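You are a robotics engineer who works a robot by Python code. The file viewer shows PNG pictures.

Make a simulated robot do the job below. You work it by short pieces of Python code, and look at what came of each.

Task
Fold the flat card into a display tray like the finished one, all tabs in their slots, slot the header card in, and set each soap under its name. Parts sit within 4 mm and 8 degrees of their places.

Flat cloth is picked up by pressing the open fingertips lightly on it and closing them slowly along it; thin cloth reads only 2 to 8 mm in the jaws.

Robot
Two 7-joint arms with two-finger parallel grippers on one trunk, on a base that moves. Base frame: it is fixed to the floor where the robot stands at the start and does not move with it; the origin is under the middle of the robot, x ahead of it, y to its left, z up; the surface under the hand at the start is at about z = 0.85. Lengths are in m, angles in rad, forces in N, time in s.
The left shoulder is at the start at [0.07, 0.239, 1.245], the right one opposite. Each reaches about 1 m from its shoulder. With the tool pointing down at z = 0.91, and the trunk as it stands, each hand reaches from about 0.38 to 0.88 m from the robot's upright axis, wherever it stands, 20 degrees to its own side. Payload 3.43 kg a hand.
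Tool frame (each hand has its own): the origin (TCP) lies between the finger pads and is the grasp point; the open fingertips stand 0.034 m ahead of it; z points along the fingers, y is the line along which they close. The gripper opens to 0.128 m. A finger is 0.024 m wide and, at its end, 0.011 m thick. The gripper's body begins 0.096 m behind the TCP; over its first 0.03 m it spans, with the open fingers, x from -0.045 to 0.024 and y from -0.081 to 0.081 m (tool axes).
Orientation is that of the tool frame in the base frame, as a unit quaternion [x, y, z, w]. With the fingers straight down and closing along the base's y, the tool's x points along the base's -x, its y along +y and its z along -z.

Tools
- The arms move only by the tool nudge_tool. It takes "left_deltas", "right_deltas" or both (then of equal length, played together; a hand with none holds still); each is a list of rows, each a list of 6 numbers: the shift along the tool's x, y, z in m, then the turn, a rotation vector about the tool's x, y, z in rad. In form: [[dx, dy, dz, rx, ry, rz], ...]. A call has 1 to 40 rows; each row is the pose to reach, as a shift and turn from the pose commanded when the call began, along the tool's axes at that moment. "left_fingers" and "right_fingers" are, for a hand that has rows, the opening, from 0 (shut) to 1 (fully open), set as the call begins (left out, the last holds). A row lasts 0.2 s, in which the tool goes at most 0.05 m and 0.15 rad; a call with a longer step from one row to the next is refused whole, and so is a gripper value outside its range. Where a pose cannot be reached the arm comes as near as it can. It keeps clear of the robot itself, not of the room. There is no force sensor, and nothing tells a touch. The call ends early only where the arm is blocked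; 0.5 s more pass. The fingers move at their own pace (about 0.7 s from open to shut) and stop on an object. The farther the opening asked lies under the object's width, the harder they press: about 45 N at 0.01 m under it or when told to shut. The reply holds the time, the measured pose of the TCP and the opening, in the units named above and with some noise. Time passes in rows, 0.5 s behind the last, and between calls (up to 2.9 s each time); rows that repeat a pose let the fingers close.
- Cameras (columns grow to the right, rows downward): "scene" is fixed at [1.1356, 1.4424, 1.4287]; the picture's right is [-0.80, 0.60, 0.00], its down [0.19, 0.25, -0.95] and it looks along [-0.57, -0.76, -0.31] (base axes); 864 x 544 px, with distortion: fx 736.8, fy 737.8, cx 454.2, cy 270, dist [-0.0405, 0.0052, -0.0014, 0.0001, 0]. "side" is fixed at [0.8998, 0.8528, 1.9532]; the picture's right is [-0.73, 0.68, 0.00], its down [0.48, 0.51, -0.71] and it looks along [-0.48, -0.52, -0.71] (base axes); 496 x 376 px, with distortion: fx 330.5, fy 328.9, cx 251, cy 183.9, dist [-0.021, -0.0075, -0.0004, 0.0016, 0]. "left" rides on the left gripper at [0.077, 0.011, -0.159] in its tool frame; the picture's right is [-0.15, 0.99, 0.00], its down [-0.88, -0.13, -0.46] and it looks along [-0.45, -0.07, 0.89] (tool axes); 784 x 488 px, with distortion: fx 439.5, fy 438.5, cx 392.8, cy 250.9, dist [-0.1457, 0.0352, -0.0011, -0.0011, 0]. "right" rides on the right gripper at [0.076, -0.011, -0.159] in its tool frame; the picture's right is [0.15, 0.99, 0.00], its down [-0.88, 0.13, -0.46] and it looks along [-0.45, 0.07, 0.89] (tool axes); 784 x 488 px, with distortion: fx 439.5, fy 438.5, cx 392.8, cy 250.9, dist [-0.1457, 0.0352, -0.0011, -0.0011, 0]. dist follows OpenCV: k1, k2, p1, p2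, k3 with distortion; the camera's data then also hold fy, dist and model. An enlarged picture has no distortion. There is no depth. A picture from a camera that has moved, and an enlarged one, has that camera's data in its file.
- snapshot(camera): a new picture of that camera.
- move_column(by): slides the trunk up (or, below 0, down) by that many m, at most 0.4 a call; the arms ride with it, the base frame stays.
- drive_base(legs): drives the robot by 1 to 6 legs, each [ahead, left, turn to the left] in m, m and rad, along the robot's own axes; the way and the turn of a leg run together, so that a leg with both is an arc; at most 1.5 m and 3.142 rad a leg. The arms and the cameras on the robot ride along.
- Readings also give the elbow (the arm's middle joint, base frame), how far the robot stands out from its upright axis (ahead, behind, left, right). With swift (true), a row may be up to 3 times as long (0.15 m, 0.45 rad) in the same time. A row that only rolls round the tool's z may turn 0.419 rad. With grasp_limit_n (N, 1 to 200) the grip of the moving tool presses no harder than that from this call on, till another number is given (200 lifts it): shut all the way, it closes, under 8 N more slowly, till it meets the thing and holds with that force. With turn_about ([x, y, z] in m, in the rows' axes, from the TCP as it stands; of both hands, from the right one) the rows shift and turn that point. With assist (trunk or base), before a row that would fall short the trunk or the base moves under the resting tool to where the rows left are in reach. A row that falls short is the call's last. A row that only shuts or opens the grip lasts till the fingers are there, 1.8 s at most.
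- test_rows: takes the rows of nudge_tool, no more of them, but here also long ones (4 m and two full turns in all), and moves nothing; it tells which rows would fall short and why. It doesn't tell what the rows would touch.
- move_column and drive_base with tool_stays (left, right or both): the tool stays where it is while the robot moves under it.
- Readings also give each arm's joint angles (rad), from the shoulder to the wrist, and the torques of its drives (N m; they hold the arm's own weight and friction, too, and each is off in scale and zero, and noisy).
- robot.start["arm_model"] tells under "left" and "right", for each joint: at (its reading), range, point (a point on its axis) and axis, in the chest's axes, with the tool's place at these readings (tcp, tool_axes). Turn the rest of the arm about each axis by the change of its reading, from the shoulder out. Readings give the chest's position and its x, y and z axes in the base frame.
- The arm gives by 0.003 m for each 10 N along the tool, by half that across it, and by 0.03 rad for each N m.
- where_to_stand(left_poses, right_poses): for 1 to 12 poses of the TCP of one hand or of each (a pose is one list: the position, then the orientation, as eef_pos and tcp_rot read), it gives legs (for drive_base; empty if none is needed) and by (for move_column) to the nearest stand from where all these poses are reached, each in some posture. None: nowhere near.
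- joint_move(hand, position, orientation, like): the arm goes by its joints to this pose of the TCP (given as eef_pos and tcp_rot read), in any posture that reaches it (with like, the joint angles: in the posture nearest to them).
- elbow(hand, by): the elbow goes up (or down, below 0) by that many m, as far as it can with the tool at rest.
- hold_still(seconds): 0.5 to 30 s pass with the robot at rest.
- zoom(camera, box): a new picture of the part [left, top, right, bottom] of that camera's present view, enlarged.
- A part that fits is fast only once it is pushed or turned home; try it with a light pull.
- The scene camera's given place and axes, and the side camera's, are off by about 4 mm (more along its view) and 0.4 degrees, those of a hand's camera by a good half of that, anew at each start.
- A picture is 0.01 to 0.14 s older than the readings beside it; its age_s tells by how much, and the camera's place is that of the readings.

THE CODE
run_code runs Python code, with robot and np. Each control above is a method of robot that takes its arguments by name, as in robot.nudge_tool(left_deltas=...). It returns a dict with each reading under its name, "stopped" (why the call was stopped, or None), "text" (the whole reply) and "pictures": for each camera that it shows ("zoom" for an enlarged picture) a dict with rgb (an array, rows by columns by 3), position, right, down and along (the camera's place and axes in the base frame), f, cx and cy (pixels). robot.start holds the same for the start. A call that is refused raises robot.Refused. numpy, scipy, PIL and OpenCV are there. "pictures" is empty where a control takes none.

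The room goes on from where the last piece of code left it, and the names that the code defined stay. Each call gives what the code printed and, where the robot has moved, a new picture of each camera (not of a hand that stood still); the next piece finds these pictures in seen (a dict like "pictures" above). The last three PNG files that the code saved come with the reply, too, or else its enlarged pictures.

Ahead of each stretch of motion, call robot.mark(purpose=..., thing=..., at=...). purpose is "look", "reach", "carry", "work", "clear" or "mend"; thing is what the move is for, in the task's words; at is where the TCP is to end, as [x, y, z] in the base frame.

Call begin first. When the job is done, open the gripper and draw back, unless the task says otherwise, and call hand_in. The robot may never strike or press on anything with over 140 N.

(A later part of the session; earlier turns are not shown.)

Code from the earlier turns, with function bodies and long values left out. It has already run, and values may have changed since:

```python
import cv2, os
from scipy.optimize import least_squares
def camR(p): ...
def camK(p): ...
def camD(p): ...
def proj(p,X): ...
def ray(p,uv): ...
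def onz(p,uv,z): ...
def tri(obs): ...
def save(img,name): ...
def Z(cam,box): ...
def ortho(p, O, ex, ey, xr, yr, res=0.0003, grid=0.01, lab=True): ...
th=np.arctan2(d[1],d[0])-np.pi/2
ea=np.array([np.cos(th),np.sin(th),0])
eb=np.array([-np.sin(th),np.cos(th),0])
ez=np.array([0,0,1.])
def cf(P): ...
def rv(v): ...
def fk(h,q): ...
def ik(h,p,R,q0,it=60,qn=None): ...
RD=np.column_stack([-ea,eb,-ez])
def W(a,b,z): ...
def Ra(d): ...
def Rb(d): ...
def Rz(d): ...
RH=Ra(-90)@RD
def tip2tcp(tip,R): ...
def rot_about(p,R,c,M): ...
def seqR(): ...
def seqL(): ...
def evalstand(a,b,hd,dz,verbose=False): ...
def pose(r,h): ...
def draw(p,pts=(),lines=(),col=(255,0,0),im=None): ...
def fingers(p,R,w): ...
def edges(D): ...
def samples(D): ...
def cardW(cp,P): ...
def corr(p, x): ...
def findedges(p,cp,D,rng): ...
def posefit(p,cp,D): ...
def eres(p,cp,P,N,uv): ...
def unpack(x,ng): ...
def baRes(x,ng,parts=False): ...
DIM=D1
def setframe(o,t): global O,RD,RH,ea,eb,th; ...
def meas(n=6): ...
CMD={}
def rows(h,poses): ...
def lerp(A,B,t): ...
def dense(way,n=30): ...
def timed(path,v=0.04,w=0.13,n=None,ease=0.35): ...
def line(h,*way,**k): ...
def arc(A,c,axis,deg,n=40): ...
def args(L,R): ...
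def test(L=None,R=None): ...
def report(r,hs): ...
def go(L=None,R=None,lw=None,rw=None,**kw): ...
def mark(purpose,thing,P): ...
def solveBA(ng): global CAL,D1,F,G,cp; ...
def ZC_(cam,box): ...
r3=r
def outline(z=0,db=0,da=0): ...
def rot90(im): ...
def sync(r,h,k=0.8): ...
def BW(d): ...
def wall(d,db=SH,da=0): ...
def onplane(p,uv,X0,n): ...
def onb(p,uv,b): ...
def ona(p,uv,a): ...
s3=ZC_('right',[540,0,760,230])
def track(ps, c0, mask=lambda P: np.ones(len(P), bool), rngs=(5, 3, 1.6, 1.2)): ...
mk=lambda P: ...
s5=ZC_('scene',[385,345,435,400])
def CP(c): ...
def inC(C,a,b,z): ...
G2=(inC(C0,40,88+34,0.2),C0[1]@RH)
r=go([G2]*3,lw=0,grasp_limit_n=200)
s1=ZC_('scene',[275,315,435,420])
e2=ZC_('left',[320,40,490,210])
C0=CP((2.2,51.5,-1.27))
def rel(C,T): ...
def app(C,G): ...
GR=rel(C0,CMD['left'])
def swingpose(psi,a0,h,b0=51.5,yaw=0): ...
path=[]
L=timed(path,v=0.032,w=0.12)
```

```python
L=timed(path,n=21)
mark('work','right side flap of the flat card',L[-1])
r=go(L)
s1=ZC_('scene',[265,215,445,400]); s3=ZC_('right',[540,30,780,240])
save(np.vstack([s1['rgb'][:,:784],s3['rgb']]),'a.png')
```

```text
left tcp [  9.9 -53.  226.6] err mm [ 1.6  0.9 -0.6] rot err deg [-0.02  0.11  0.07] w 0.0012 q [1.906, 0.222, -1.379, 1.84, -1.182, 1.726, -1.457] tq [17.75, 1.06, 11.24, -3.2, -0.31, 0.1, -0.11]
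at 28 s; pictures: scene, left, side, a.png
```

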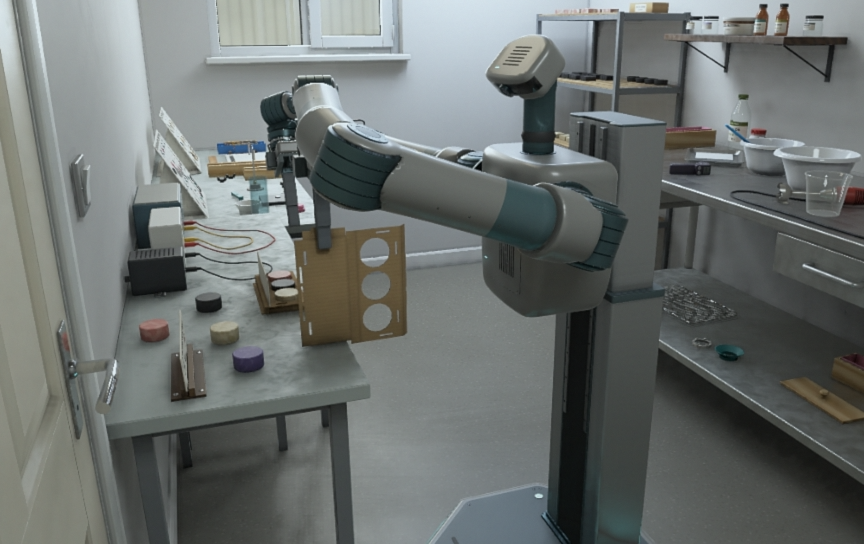

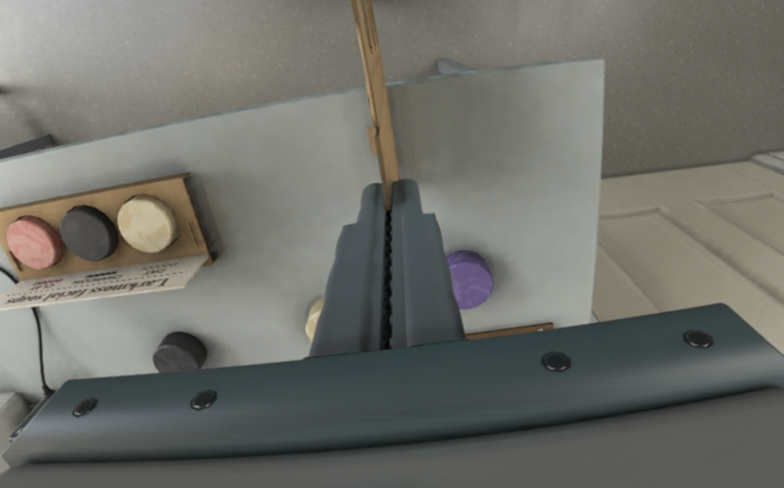

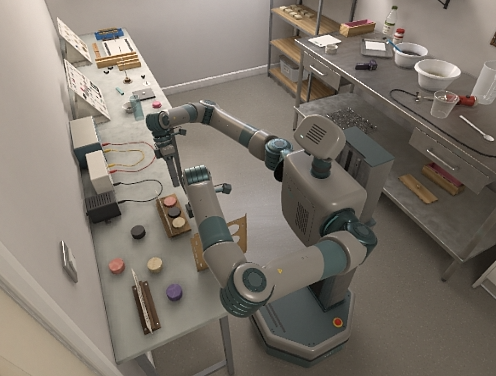

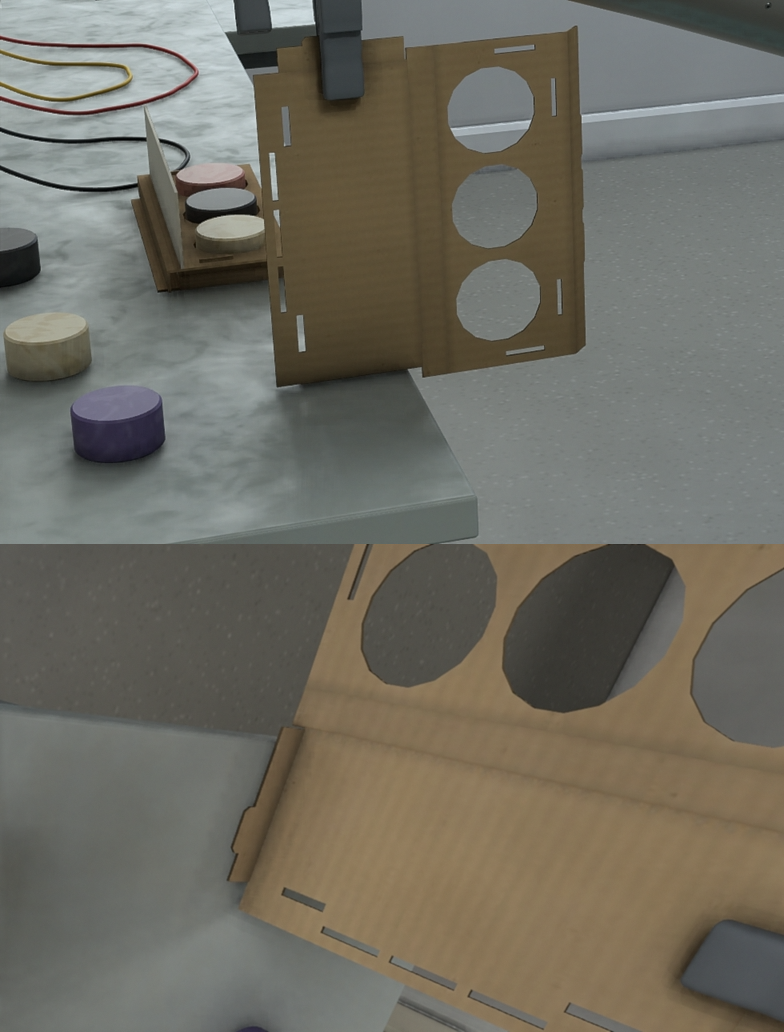

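```python
s3=ZC_('right',[545,120,605,220]); save(s3['rgb'],'b.png')
path=[]
for psi in np.linspace(90,0,91):
    u=min(1,psi/12); u=u*(2-u)
    h=np.interp(psi,[0,10,40,80,90],[0,4,4,2,-0.5])
    path.append(swingpose(psi,5+(-31.5-5)*u,h))
L=timed(path,n=18)
sync(r3,'right',1)
RP=(W(56,-95,46),RD)
Rr=[CMD['right']]*5+line('right',(W(38,-225,150),Ra(12)@RD),(W(50,-130,105),Ra(3)@RD),RP,n=14)
test(L,Rr)
mark('work','right side flap of the flat card',RP)
r=go(L,Rr)
s1=ZC_('scene',[275,315,435,420]); s4=ZC_('right',[330,20,560,260]); print(track([s1],(5,51.5,0),lambda P:(P[:,0]>-104)&~((P[:,1]<-106)&(P[:,0]>-2))))
save(np.vstack([s1['rgb'][:,:784],s4['rgb']]),'a.png')
```

```text
every row is in reach
left tcp [ 47.2 174.8   1.1] err mm [2.3 0.8 0.9] rot err deg [ 0.24  0.04 -0.05] w 0.0012 q [0.3, 0.852, -0.419, 1.798, -0.733, 1.122, -3.011] tq [11.46, 9.74, 9.98, 4.94, 0.81, -0.22, 0.0]
right tcp [ 56.5 -95.   50.8] err mm [ 0.5 -0.   4.8] rot err deg [ 0.31  0.28 -0.16] w 0.0 q [1.555, 0.48, -1.45, 2.007, -1.536, 1.672, -1.614] tq [19.98, 1.15, 7.82, 0.67, -0.21, -0.27, 0.23]
(array([ 5.1382, 49.5662, -0.3907]), 120, 0.06924297312299979)
at 33 s; pictures: scene, right, left, side, b.png, a.png
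```

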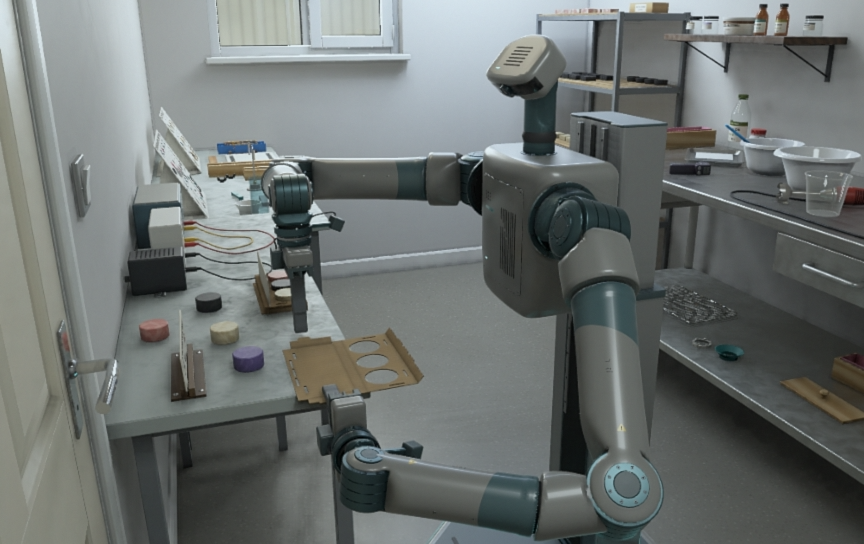

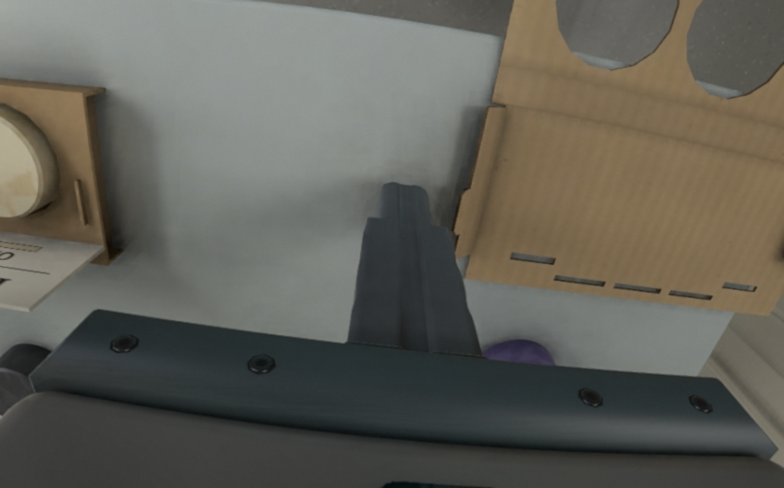

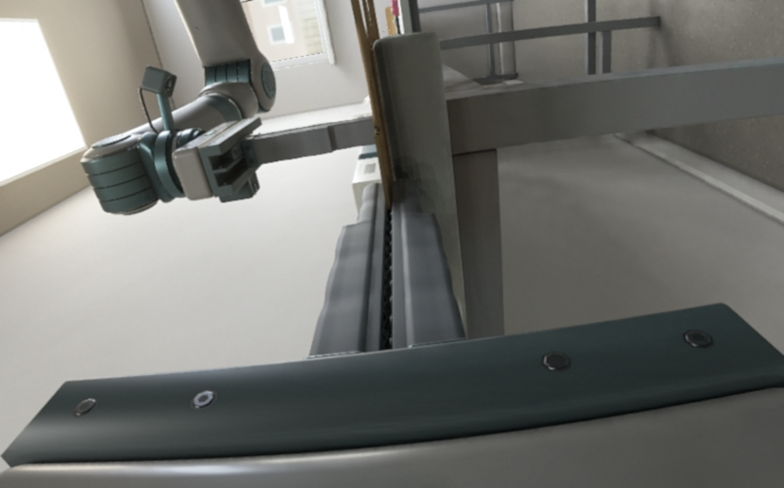

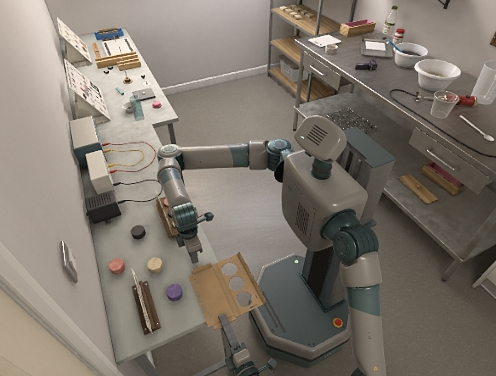

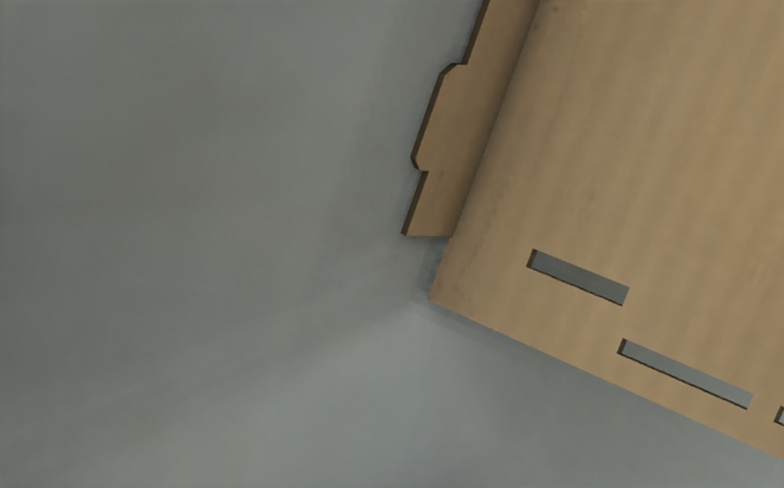

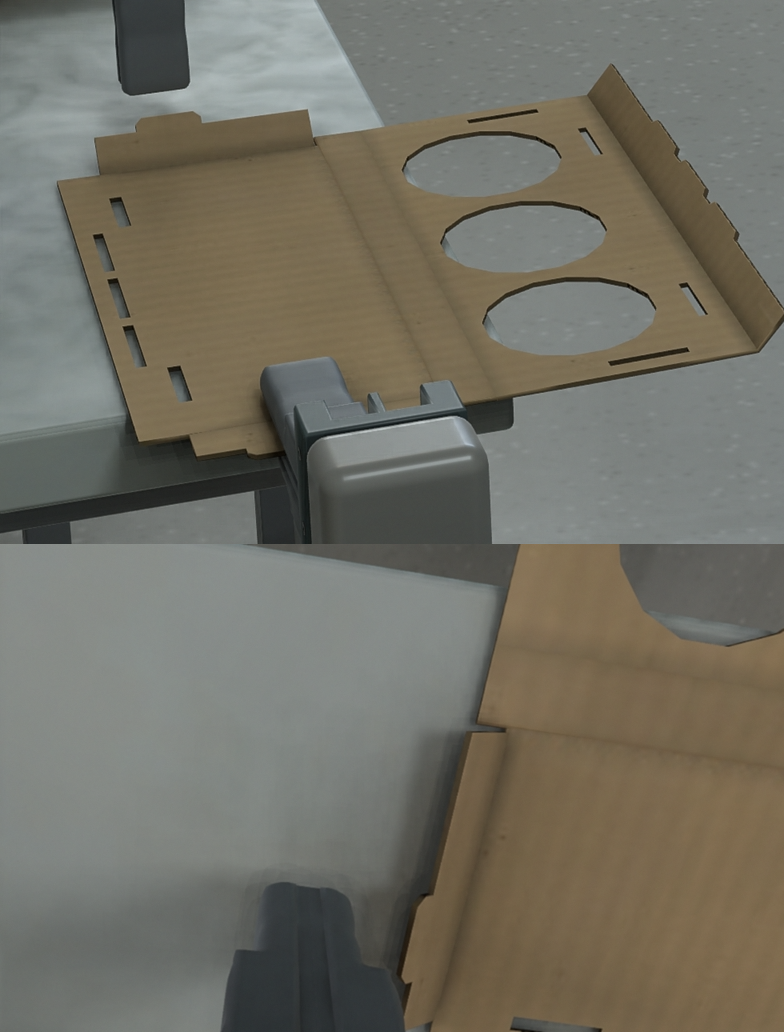

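```python
def campose(p,c,mask,rngs=(4,2.5,1.5,1.2),z=0.8504):
    # refine the camera against the card at pose c; returns refined camera
    cpx=np.r_[W(c[0],c[1],0)[:2],z,th+np.radians(c[2])]; x=np.zeros(6); P,N=samples(DIM); mk=mask(P)
    for rng in rngs:
        ob=[o for o in findedges(corr(p,x),cpx,DIM,rng) if mk[o[0]]]; idx=np.array([o[0] for o in ob]); uv=np.array([o[1] for o in ob])
        def res(x): return np.r_[eres(corr(p,x),cpx,P[idx],N[idx],uv)/0.1,x[:3]/0.003,x[3:]/0.008]
        x=least_squares(res,x,loss='cauchy',f_scale=rng*1.5,x_scale=0.003).x
    e=eres(corr(p,x),cpx,P[idx],N[idx],uv); print('campose',len(e),np.median(np.abs(e)).round(3),(x*1000).round(1))
    return corr(p,x)
TK=1.7; ZM=-0.3-TK/2   # card mid plane in the frame used by the edge fits
def flaplines(C,s,d):
    t=np.radians(d); u=np.array([np.cos(t),np.sin(t)]); n=np.array([-np.sin(t),np.cos(t)])
    out=[]
    for o in (TK/2,-TK/2):
        pl=[(0,0),(0,15.65),(39.3,15.65),(39.3,18.5),(41.8,21.05),(60.8,21.05),(63.3,18.5),(63.3,15.65),(78.9,15.65),(78.9,0)]
        out.append([inC(C,a,s*(105.15+l*u[0]+o*n[0]),ZM+l*u[1]+o*n[1]) for a,l in pl])
    return out
def thetamap(p,C,s,lo,hi):
    A=np.arange(-6,86,0.125); T=np.arange(hi,lo,-0.25); AA,TT=np.meshgrid(A,np.radians(T))
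    b=s*(105.15+15.65*np.cos(TT)); z=ZM+15.65*np.sin(TT)
    Pw=C[0]+(AA[...,None]*ea+b[...,None]*eb+z[...,None]*ez)@C[1].T/1000
    uv=proj(p,Pw).astype(np.float32); im=cv2.remap(np.ascontiguousarray(p['rgb']),uv[...,0],uv[...,1],cv2.INTER_CUBIC)
    for g in range(int(np.ceil(lo/5)*5),hi,5):
        y=int((hi-g)/0.25); cv2.line(im,(28,y),(44,y),(0,255,255),1); cv2.line(im,(170,y),(180,y),(0,255,255),1); cv2.putText(im,str(g),(0,y+4),0,0.4,(255,255,0),1)
    return im
def stack(ims,ax=0):
    m=max(i.shape[1-ax] for i in ims)
    return np.concatenate([np.pad(i,((0,0),(0,m-i.shape[1]),(0,0)) if ax==0 else ((0,m-i.shape[0]),(0,0),(0,0))) for i in ims],ax)
mkR=lambda P:(P[:,0]>-104)&~((P[:,1]<-106)&(P[:,0]>-2))&~((P[:,1]>106)&(P[:,0]>-2))
s4=ZC_('right',[420,30,700,310]); 
cR=track([s4],(5.1,50,-0.4),mkR); print(cR)
cS=track([s1],(5.1,50,-0.4),mkR); print(cS)
c=cR[0]; q=campose(s4,c,mkR); qs=campose(s1,c,mkR); C=CP(c)
save(stack([stack([draw(q,lines=flaplines(C,-1,45)),thetamap(q,C,-1,20,120)],1),stack([draw(qs,lines=flaplines(C,-1,45))[:300,:784],thetamap(qs,C,-1,20,90)],1)]),'a.png')
```

```text
(array([ 6.3721, 47.5424, -0.509 ]), 68, 0.09329460569622809)
(array([ 5.1368, 49.5402, -0.3865]), 118, 0.060636613822544004)
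campose 69 0.056 [-0.1  0.4  1.5  1.4  1.3 -0.2]
campose 126 0.049 [ 6.1 -4.9  4.9 -5.7 -4.3 19.6]
at 33 s; pictures: a.png
```

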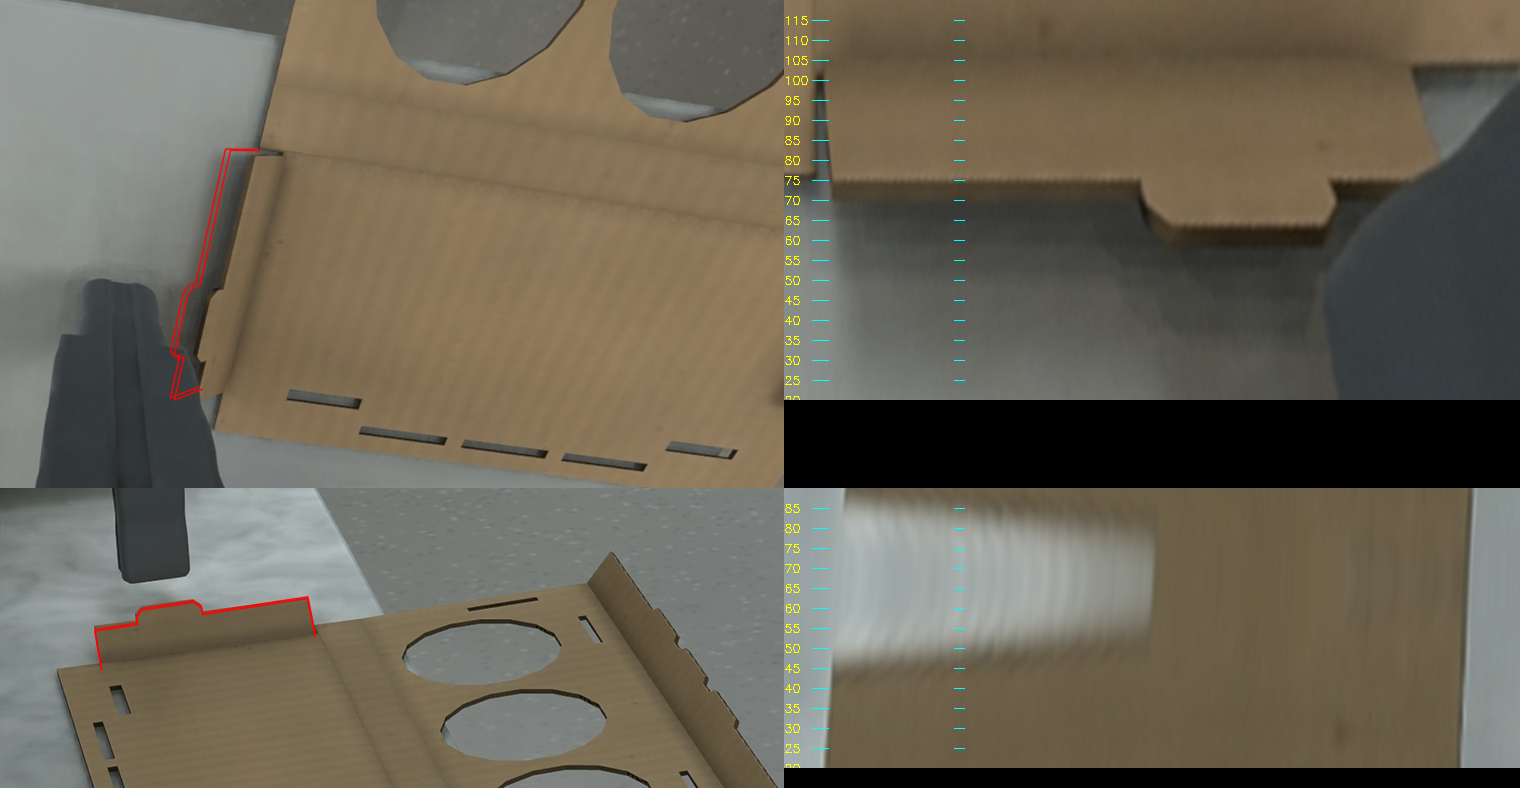

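```python
def edgelines(C,z=-0.3): return [[inC(C,*p0,z),inC(C,*p1,z)] for p0,p1,n in edges(DIM)]
for b0 in (50,54,58): print(b0,track([s4],(6.3,b0,-0.4),mkR),track([s1],(5.1,b0,-0.4),mkR))
c=track([s4],(6.3,56,-0.4),mkR)[0]; C=CP(c); q=campose(s4,c,mkR)
save(stack([stack([draw(q,lines=flaplines(C,-1,45)+edgelines(C)),thetamap(q,C,-1,20,120)],1),draw(s1,lines=edgelines(C)+fingers(*pose(r,'right'),0))]),'a.png')
```

```text
Traceback (most recent call last):
  File "code32", line 3, in <module>
    for b0 in (50,54,58): print(b0,track([s4],(6.3,b0,-0.4),mkR),track([s1],(5.1,b0,-0.4),mkR))
                                   ~~~~~^^^^^^^^^^^^^^^^^^^^^^^^
  File "code26", line 12, in track
    c=least_squares(f,c,loss='cauchy',f_scale=rng/4).x
      ~~~~~~~~~~~~~^^^^^^^^^^^^^^^^^^^^^^^^^^^^^^^^^
  File "code26", line 11, in <lambda>
    f=lambda c: np.concatenate([eres(p,cpx(c),P[i],N[i],uv) for p,i,uv in obs])
                ~~~~~~~~~~~~~~^^^^^^^^^^^^^^^^^^^^^^^^^^^^^^^^^^^^^^^^^^^^^^^^^
ValueError: need at least one array to concatenate
at 33 s; pictures: none, as the robot has not moved
```

```python
o1=ortho(s4,W(0,0,-0.3),-eb,ea,(-0.08,0.09),(-0.06,0.11),res=0.00025)
o2=ortho(s1,W(0,0,-0.3),-eb,ea,(-0.08,0.09),(-0.06,0.11),res=0.00025)
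save(stack([o1,o2],1),'a.png'); print(s4['rgb'][300,500],s4['rgb'][100,100],s4['position'],pose(r,'right')[0])
```

```text
[141 120  89] [147 152 149] [0.5127 0.2148 1.0615] [0.5883 0.2052 0.9015]
at 33 s; pictures: a.png
```

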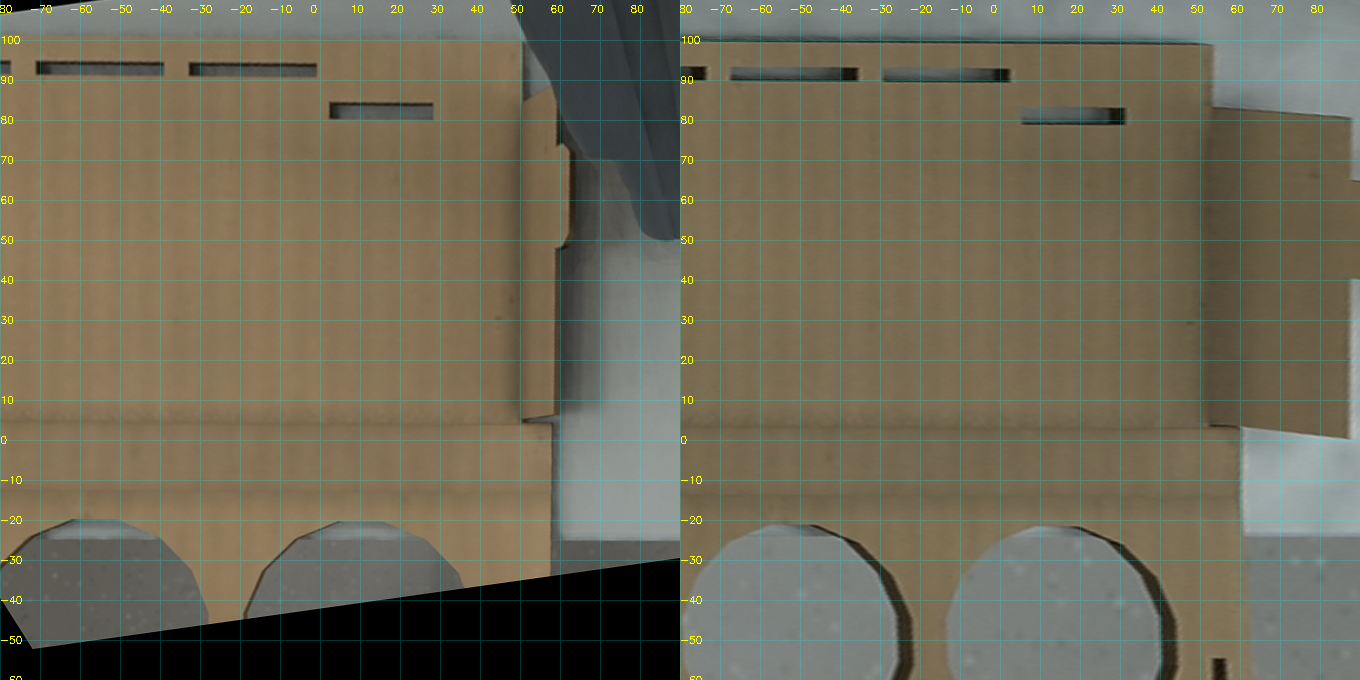

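```python
c=track([s4],(6.3,55,-0.4),mkR,rngs=(2.5,1.6,1.2)); print(c); c=c[0]; C=CP(c); q=campose(s4,c,mkR,rngs=(2,1.5,1.2))
save(stack([draw(q,lines=flaplines(C,-1,50)+edgelines(C)),thetamap(q,C,-1,20,120)],1),'a.png')
```

```text
(array([ 6.4433, 55.2408, -0.5054]), 89, 0.05327323110781472)
campose 89 0.06 [-0.4  0.3  0.7  1.2  2.2  0.1]
at 33 s; pictures: a.png
```

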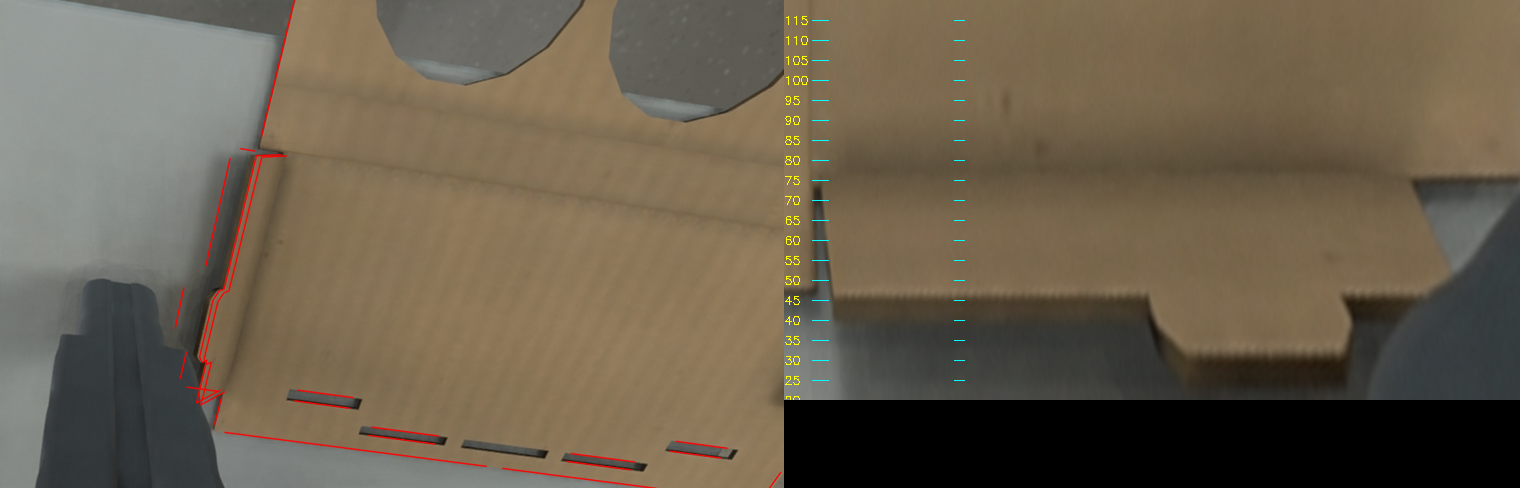

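```python
sync(r,'right',0.9)
CR=C
def pushR(d,rr=17):
    t=np.radians(d)
    if d<=90: fb=-21.05*np.cos(t)-0.85*np.sin(t); fz=21.05*np.sin(t)-0.85*np.cos(t)-(21.05-(rr-3))
    else:
        cb=-rr*np.cos(t)-3.85*np.sin(t); cz=rr*np.sin(t)-3.85*np.cos(t); fb=cb+3; fz=cz-3
    return (inC(CR,51.3,-105.15+fb-11,fz+34),CR[1]@RD)
st=pushR(43); st=(st[0]-eb*0.004,st[1])
Rr=line('right',st,v=0.012)+timed(dense([st]+[pushR(d) for d in range(43,138,2)],4),v=0.005)
print(len(Rr),cf(Rr[-1][0]))
mark('work','right side flap of the flat card',Rr[-1])
r=go(R=Rr)
def lookR(box,c0,s,lo=20,hi=180,mask=mkR,name='a.png',d=90):
    p=ZC_('right',box); c=track([p],c0,mask,rngs=(3,1.6,1.2)); print(c); c=c[0]; C=CP(c); q=campose(p,c,mask,rngs=(2,1.5,1.2))
    im=stack([draw(q,lines=flaplines(C,s,d)+edgelines(C)),thetamap(q,C,s,lo,hi)],1); save(im,name); return c,q,im
c,q,im=lookR([320,30,600,310],c,-1,d=138)
s1=ZC_('scene',[280,310,350,365]); save(stack([im,s1['rgb']]),'a.png')
```

```text
10 [ 56.8298 -48.5503  45.4097]
right tcp [ 55.  -46.9  46.3] err mm [-1.8  1.7  0.9] rot err deg [-0.11 -0.02  0.35] w 0.0 q [1.552, 0.368, -1.463, 1.951, -1.555, 1.672, -1.56] tq [21.3, 0.26, 9.96, 1.68, -0.5, -0.83, 0.13]
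(array([ 5.4093, 54.8704, -0.454 ]), 65, 0.05187419414502403)
campose 65 0.055 [ 0.5  0.3  0.6  1.4 -2.6 -0.1]
at 35 s; pictures: scene, right, side, a.png
```

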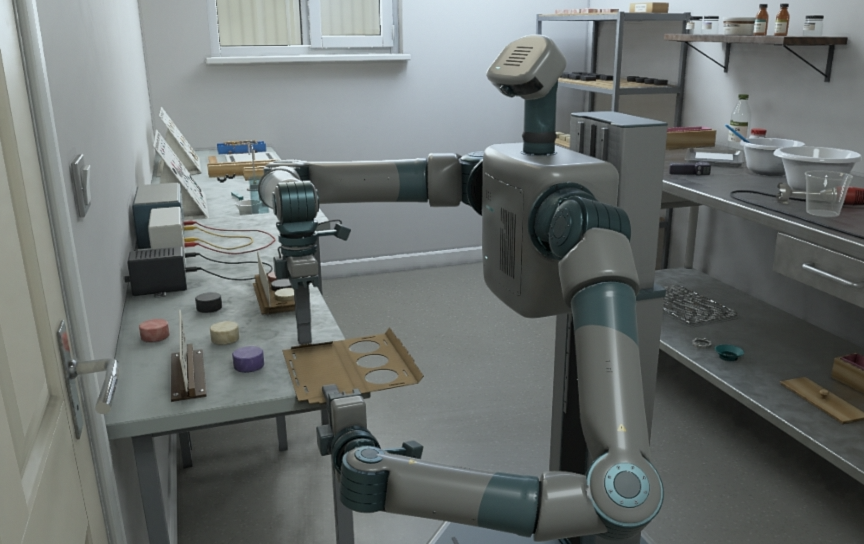

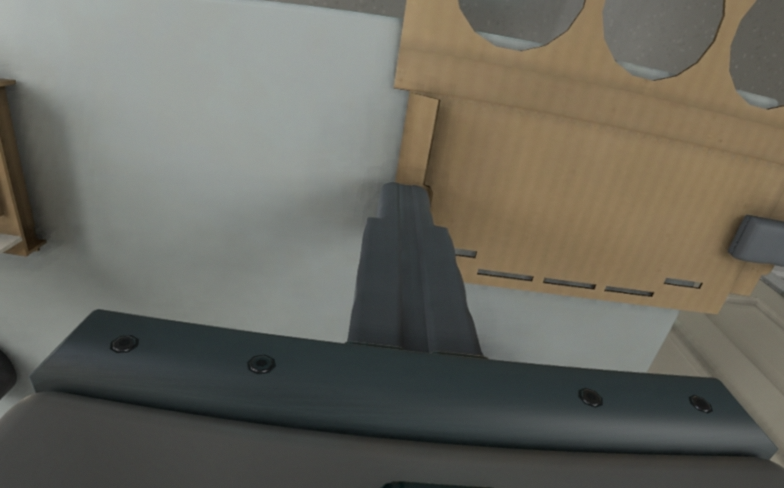

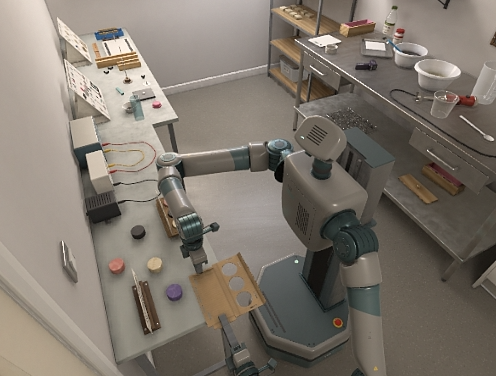

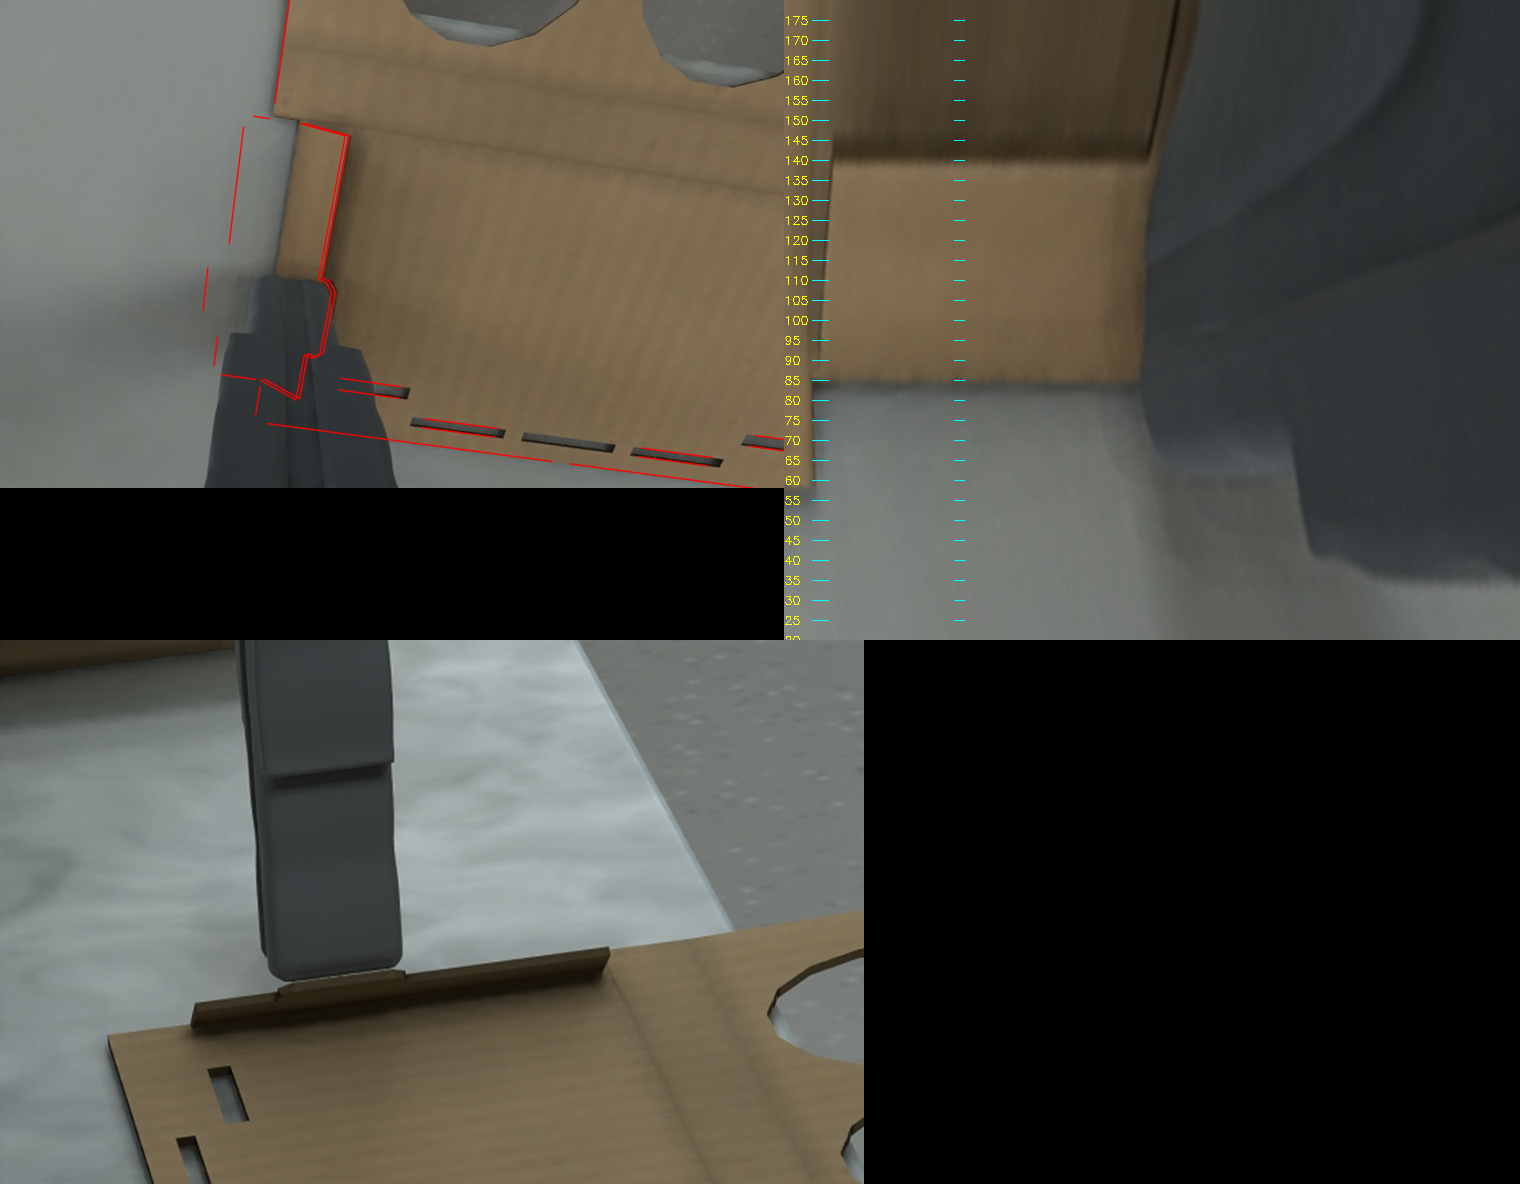

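```python
end=pushR(56); end=(end[0]-eb*0.002+ez*0.002,end[1])
Rr=timed(dense([pushR(d) for d in range(137,70,-2)]+[end],4),v=0.008)
mark('work','right side flap of the flat card',Rr[-1])
r=go(R=Rr)
c,q,im=lookR([350,30,630,310],c,-1,30,130,d=90)
```

```text
right tcp [ 55.3 -75.4  45.7] err mm [-1.3  0.4 -0.2] rot err deg [ 0.15 -0.21  0.46] w 0.0 q [1.548, 0.435, -1.456, 1.991, -1.555, 1.674, -1.588] tq [21.17, 1.45, 9.24, 1.08, -0.03, -0.3, 0.18]
(array([ 6.3939, 53.6751, -0.481 ]), 71, 0.05276457585595823)
campose 70 0.057 [ 0.2  0.6  1.2  2.3 -0.7 -0.1]
at 37 s; pictures: scene, right, side, a.png
```

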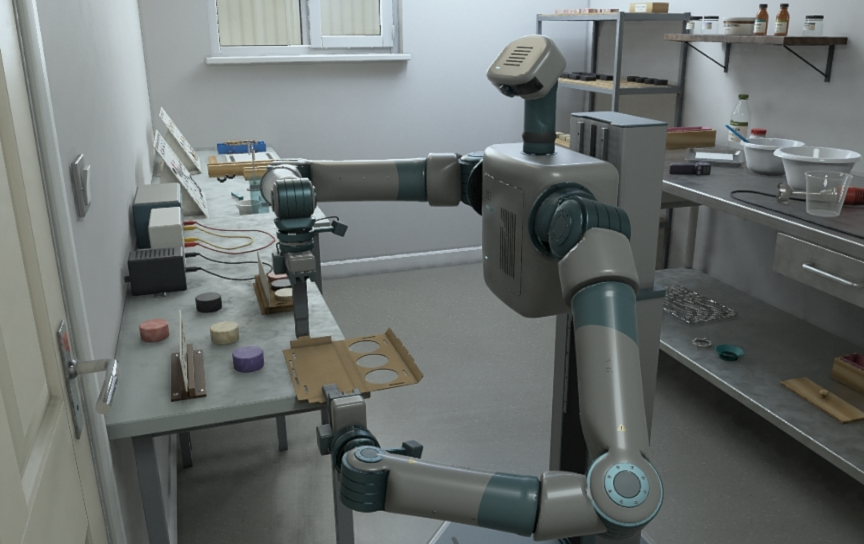

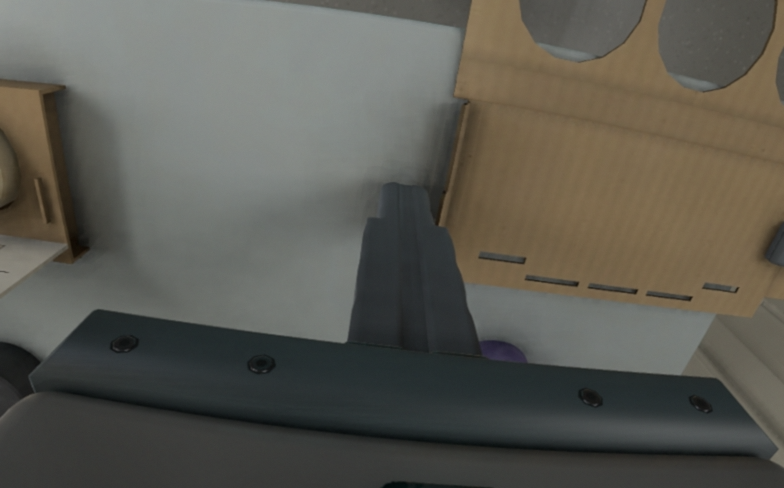

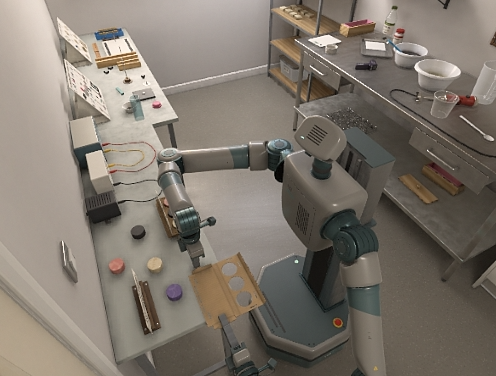

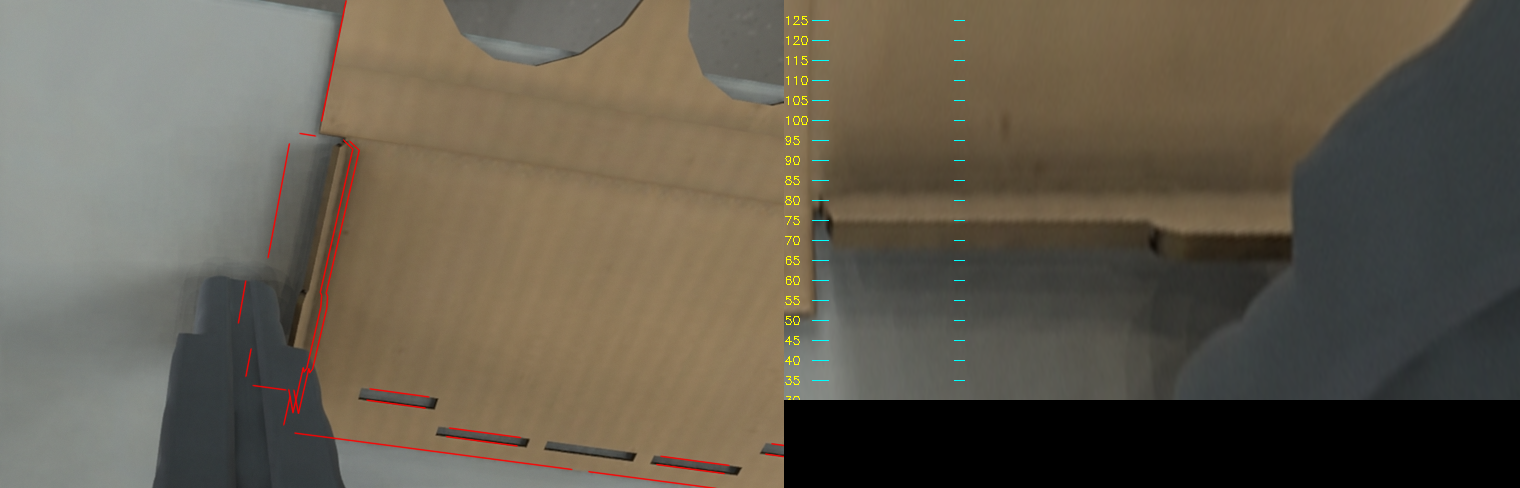

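```python
CR=CP((6.3,54.6,-0.48))
Rr=timed(dense([CMD['right']]+[pushR(d) for d in range(72,181,2)]+[(pushR(180)[0]-ez*0.0012,pushR(180)[1])],4),v=0.007)
print(len(Rr),cf(Rr[-1][0]))
mark('work','right side flap of the flat card',Rr[-1])
r=go(R=Rr)
c,q,im=lookR([320,30,600,310],c,-1,100,200,d=180)
s1=ZC_('scene',[280,310,350,365]); save(stack([im,s1['rgb']]),'a.png')
```

```text
7 [ 56.7927 -41.9764  33.65  ]
right tcp [ 54.9 -42.   37.6] err mm [-1.9 -0.   3.9] rot err deg [-0.08 -0.24  0.43] w 0.0 q [1.536, 0.356, -1.47, 1.948, -1.576, 1.667, -1.553] tq [18.97, -0.42, 6.74, 1.76, -0.24, -1.51, 0.11]
(array([ 4.7014, 54.9447, -0.6089]), 52, 0.048998717050238325)
campose 52 0.047 [-0.   0.2  0.3  0.8 -0.   0. ]
at 38 s; pictures: scene, right, side, a.png
```

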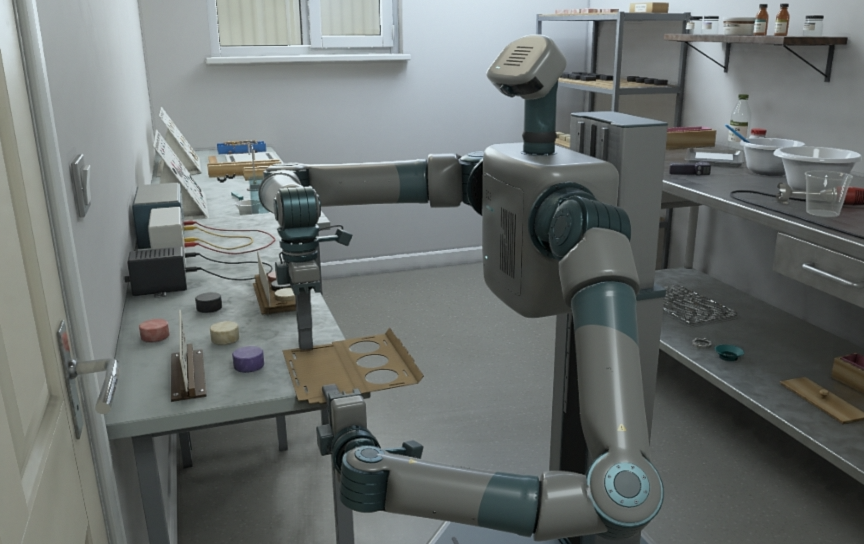

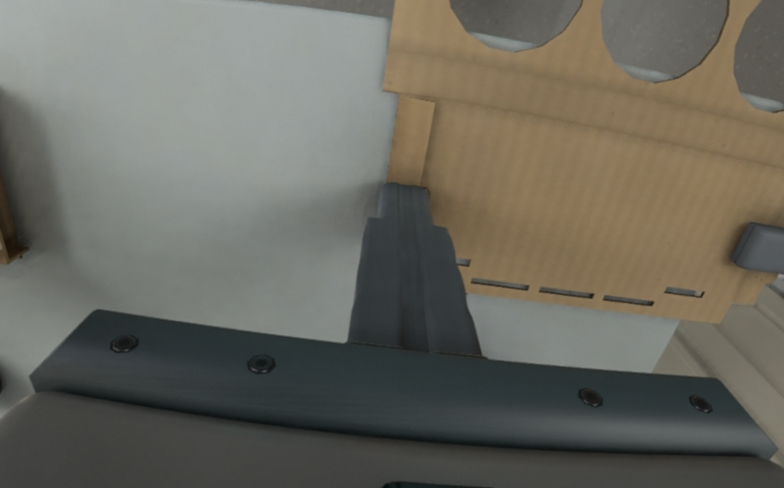

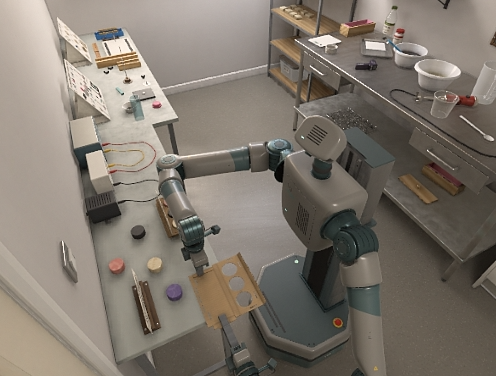

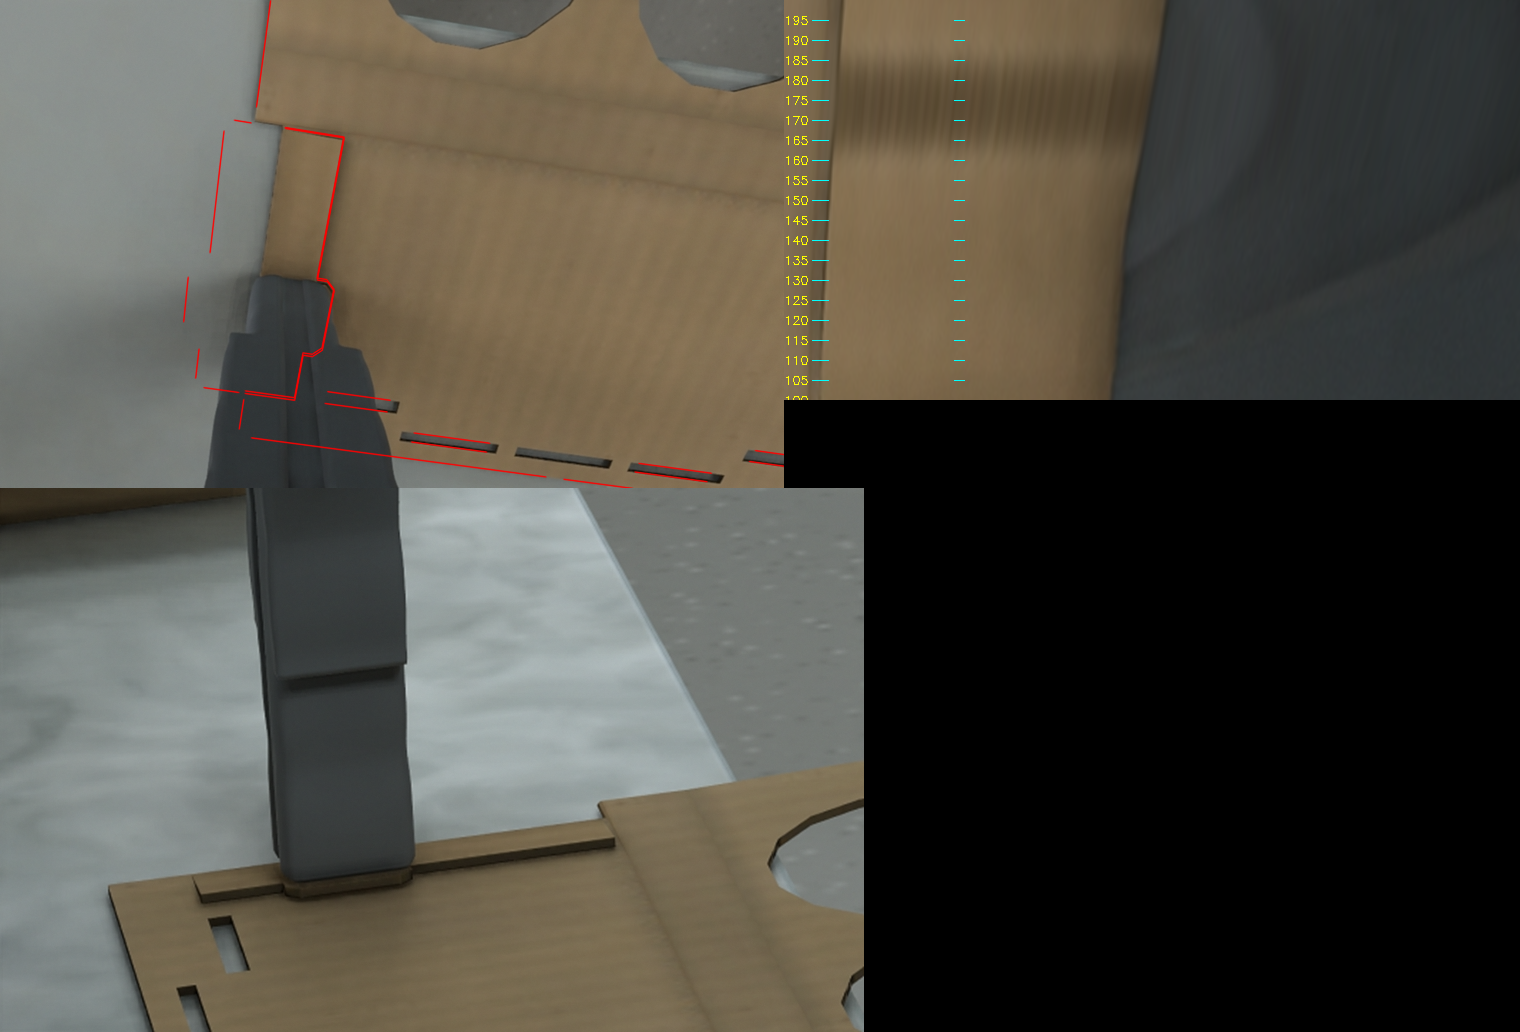

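```python
top=(inC(CR,51.3,-105.15+4,27+34),CR[1]@RD)
Rr=line('right',(inC(CR,51.3,-105.15+5,12+34),CR[1]@RD),top,v=0.008)
mark('work','right side flap of the flat card',top)
r=go(R=Rr)
c,q,im=lookR([320,20,600,300],c,-1,50,130,d=90)
s1=ZC_('scene',[280,310,350,365]); save(stack([im,s1['rgb']]),'a.png')
```

```text
right tcp [ 55.9 -45.5  62.5] err mm [-0.8  1.5  1.5] rot err deg [ 0.03 -0.23  0.32] w 0.0 q [1.571, 0.363, -1.44, 1.944, -1.529, 1.691, -1.56] tq [21.12, 1.34, 8.84, 0.82, -0.32, -0.14, 0.3]
(array([ 6.2998, 54.175 , -0.6193]), 77, 0.05452000845296309)
campose 78 0.061 [ 0.4  0.4  0.5  1.6 -2.4  0.3]
at 40 s; pictures: scene, right, side, a.png
```

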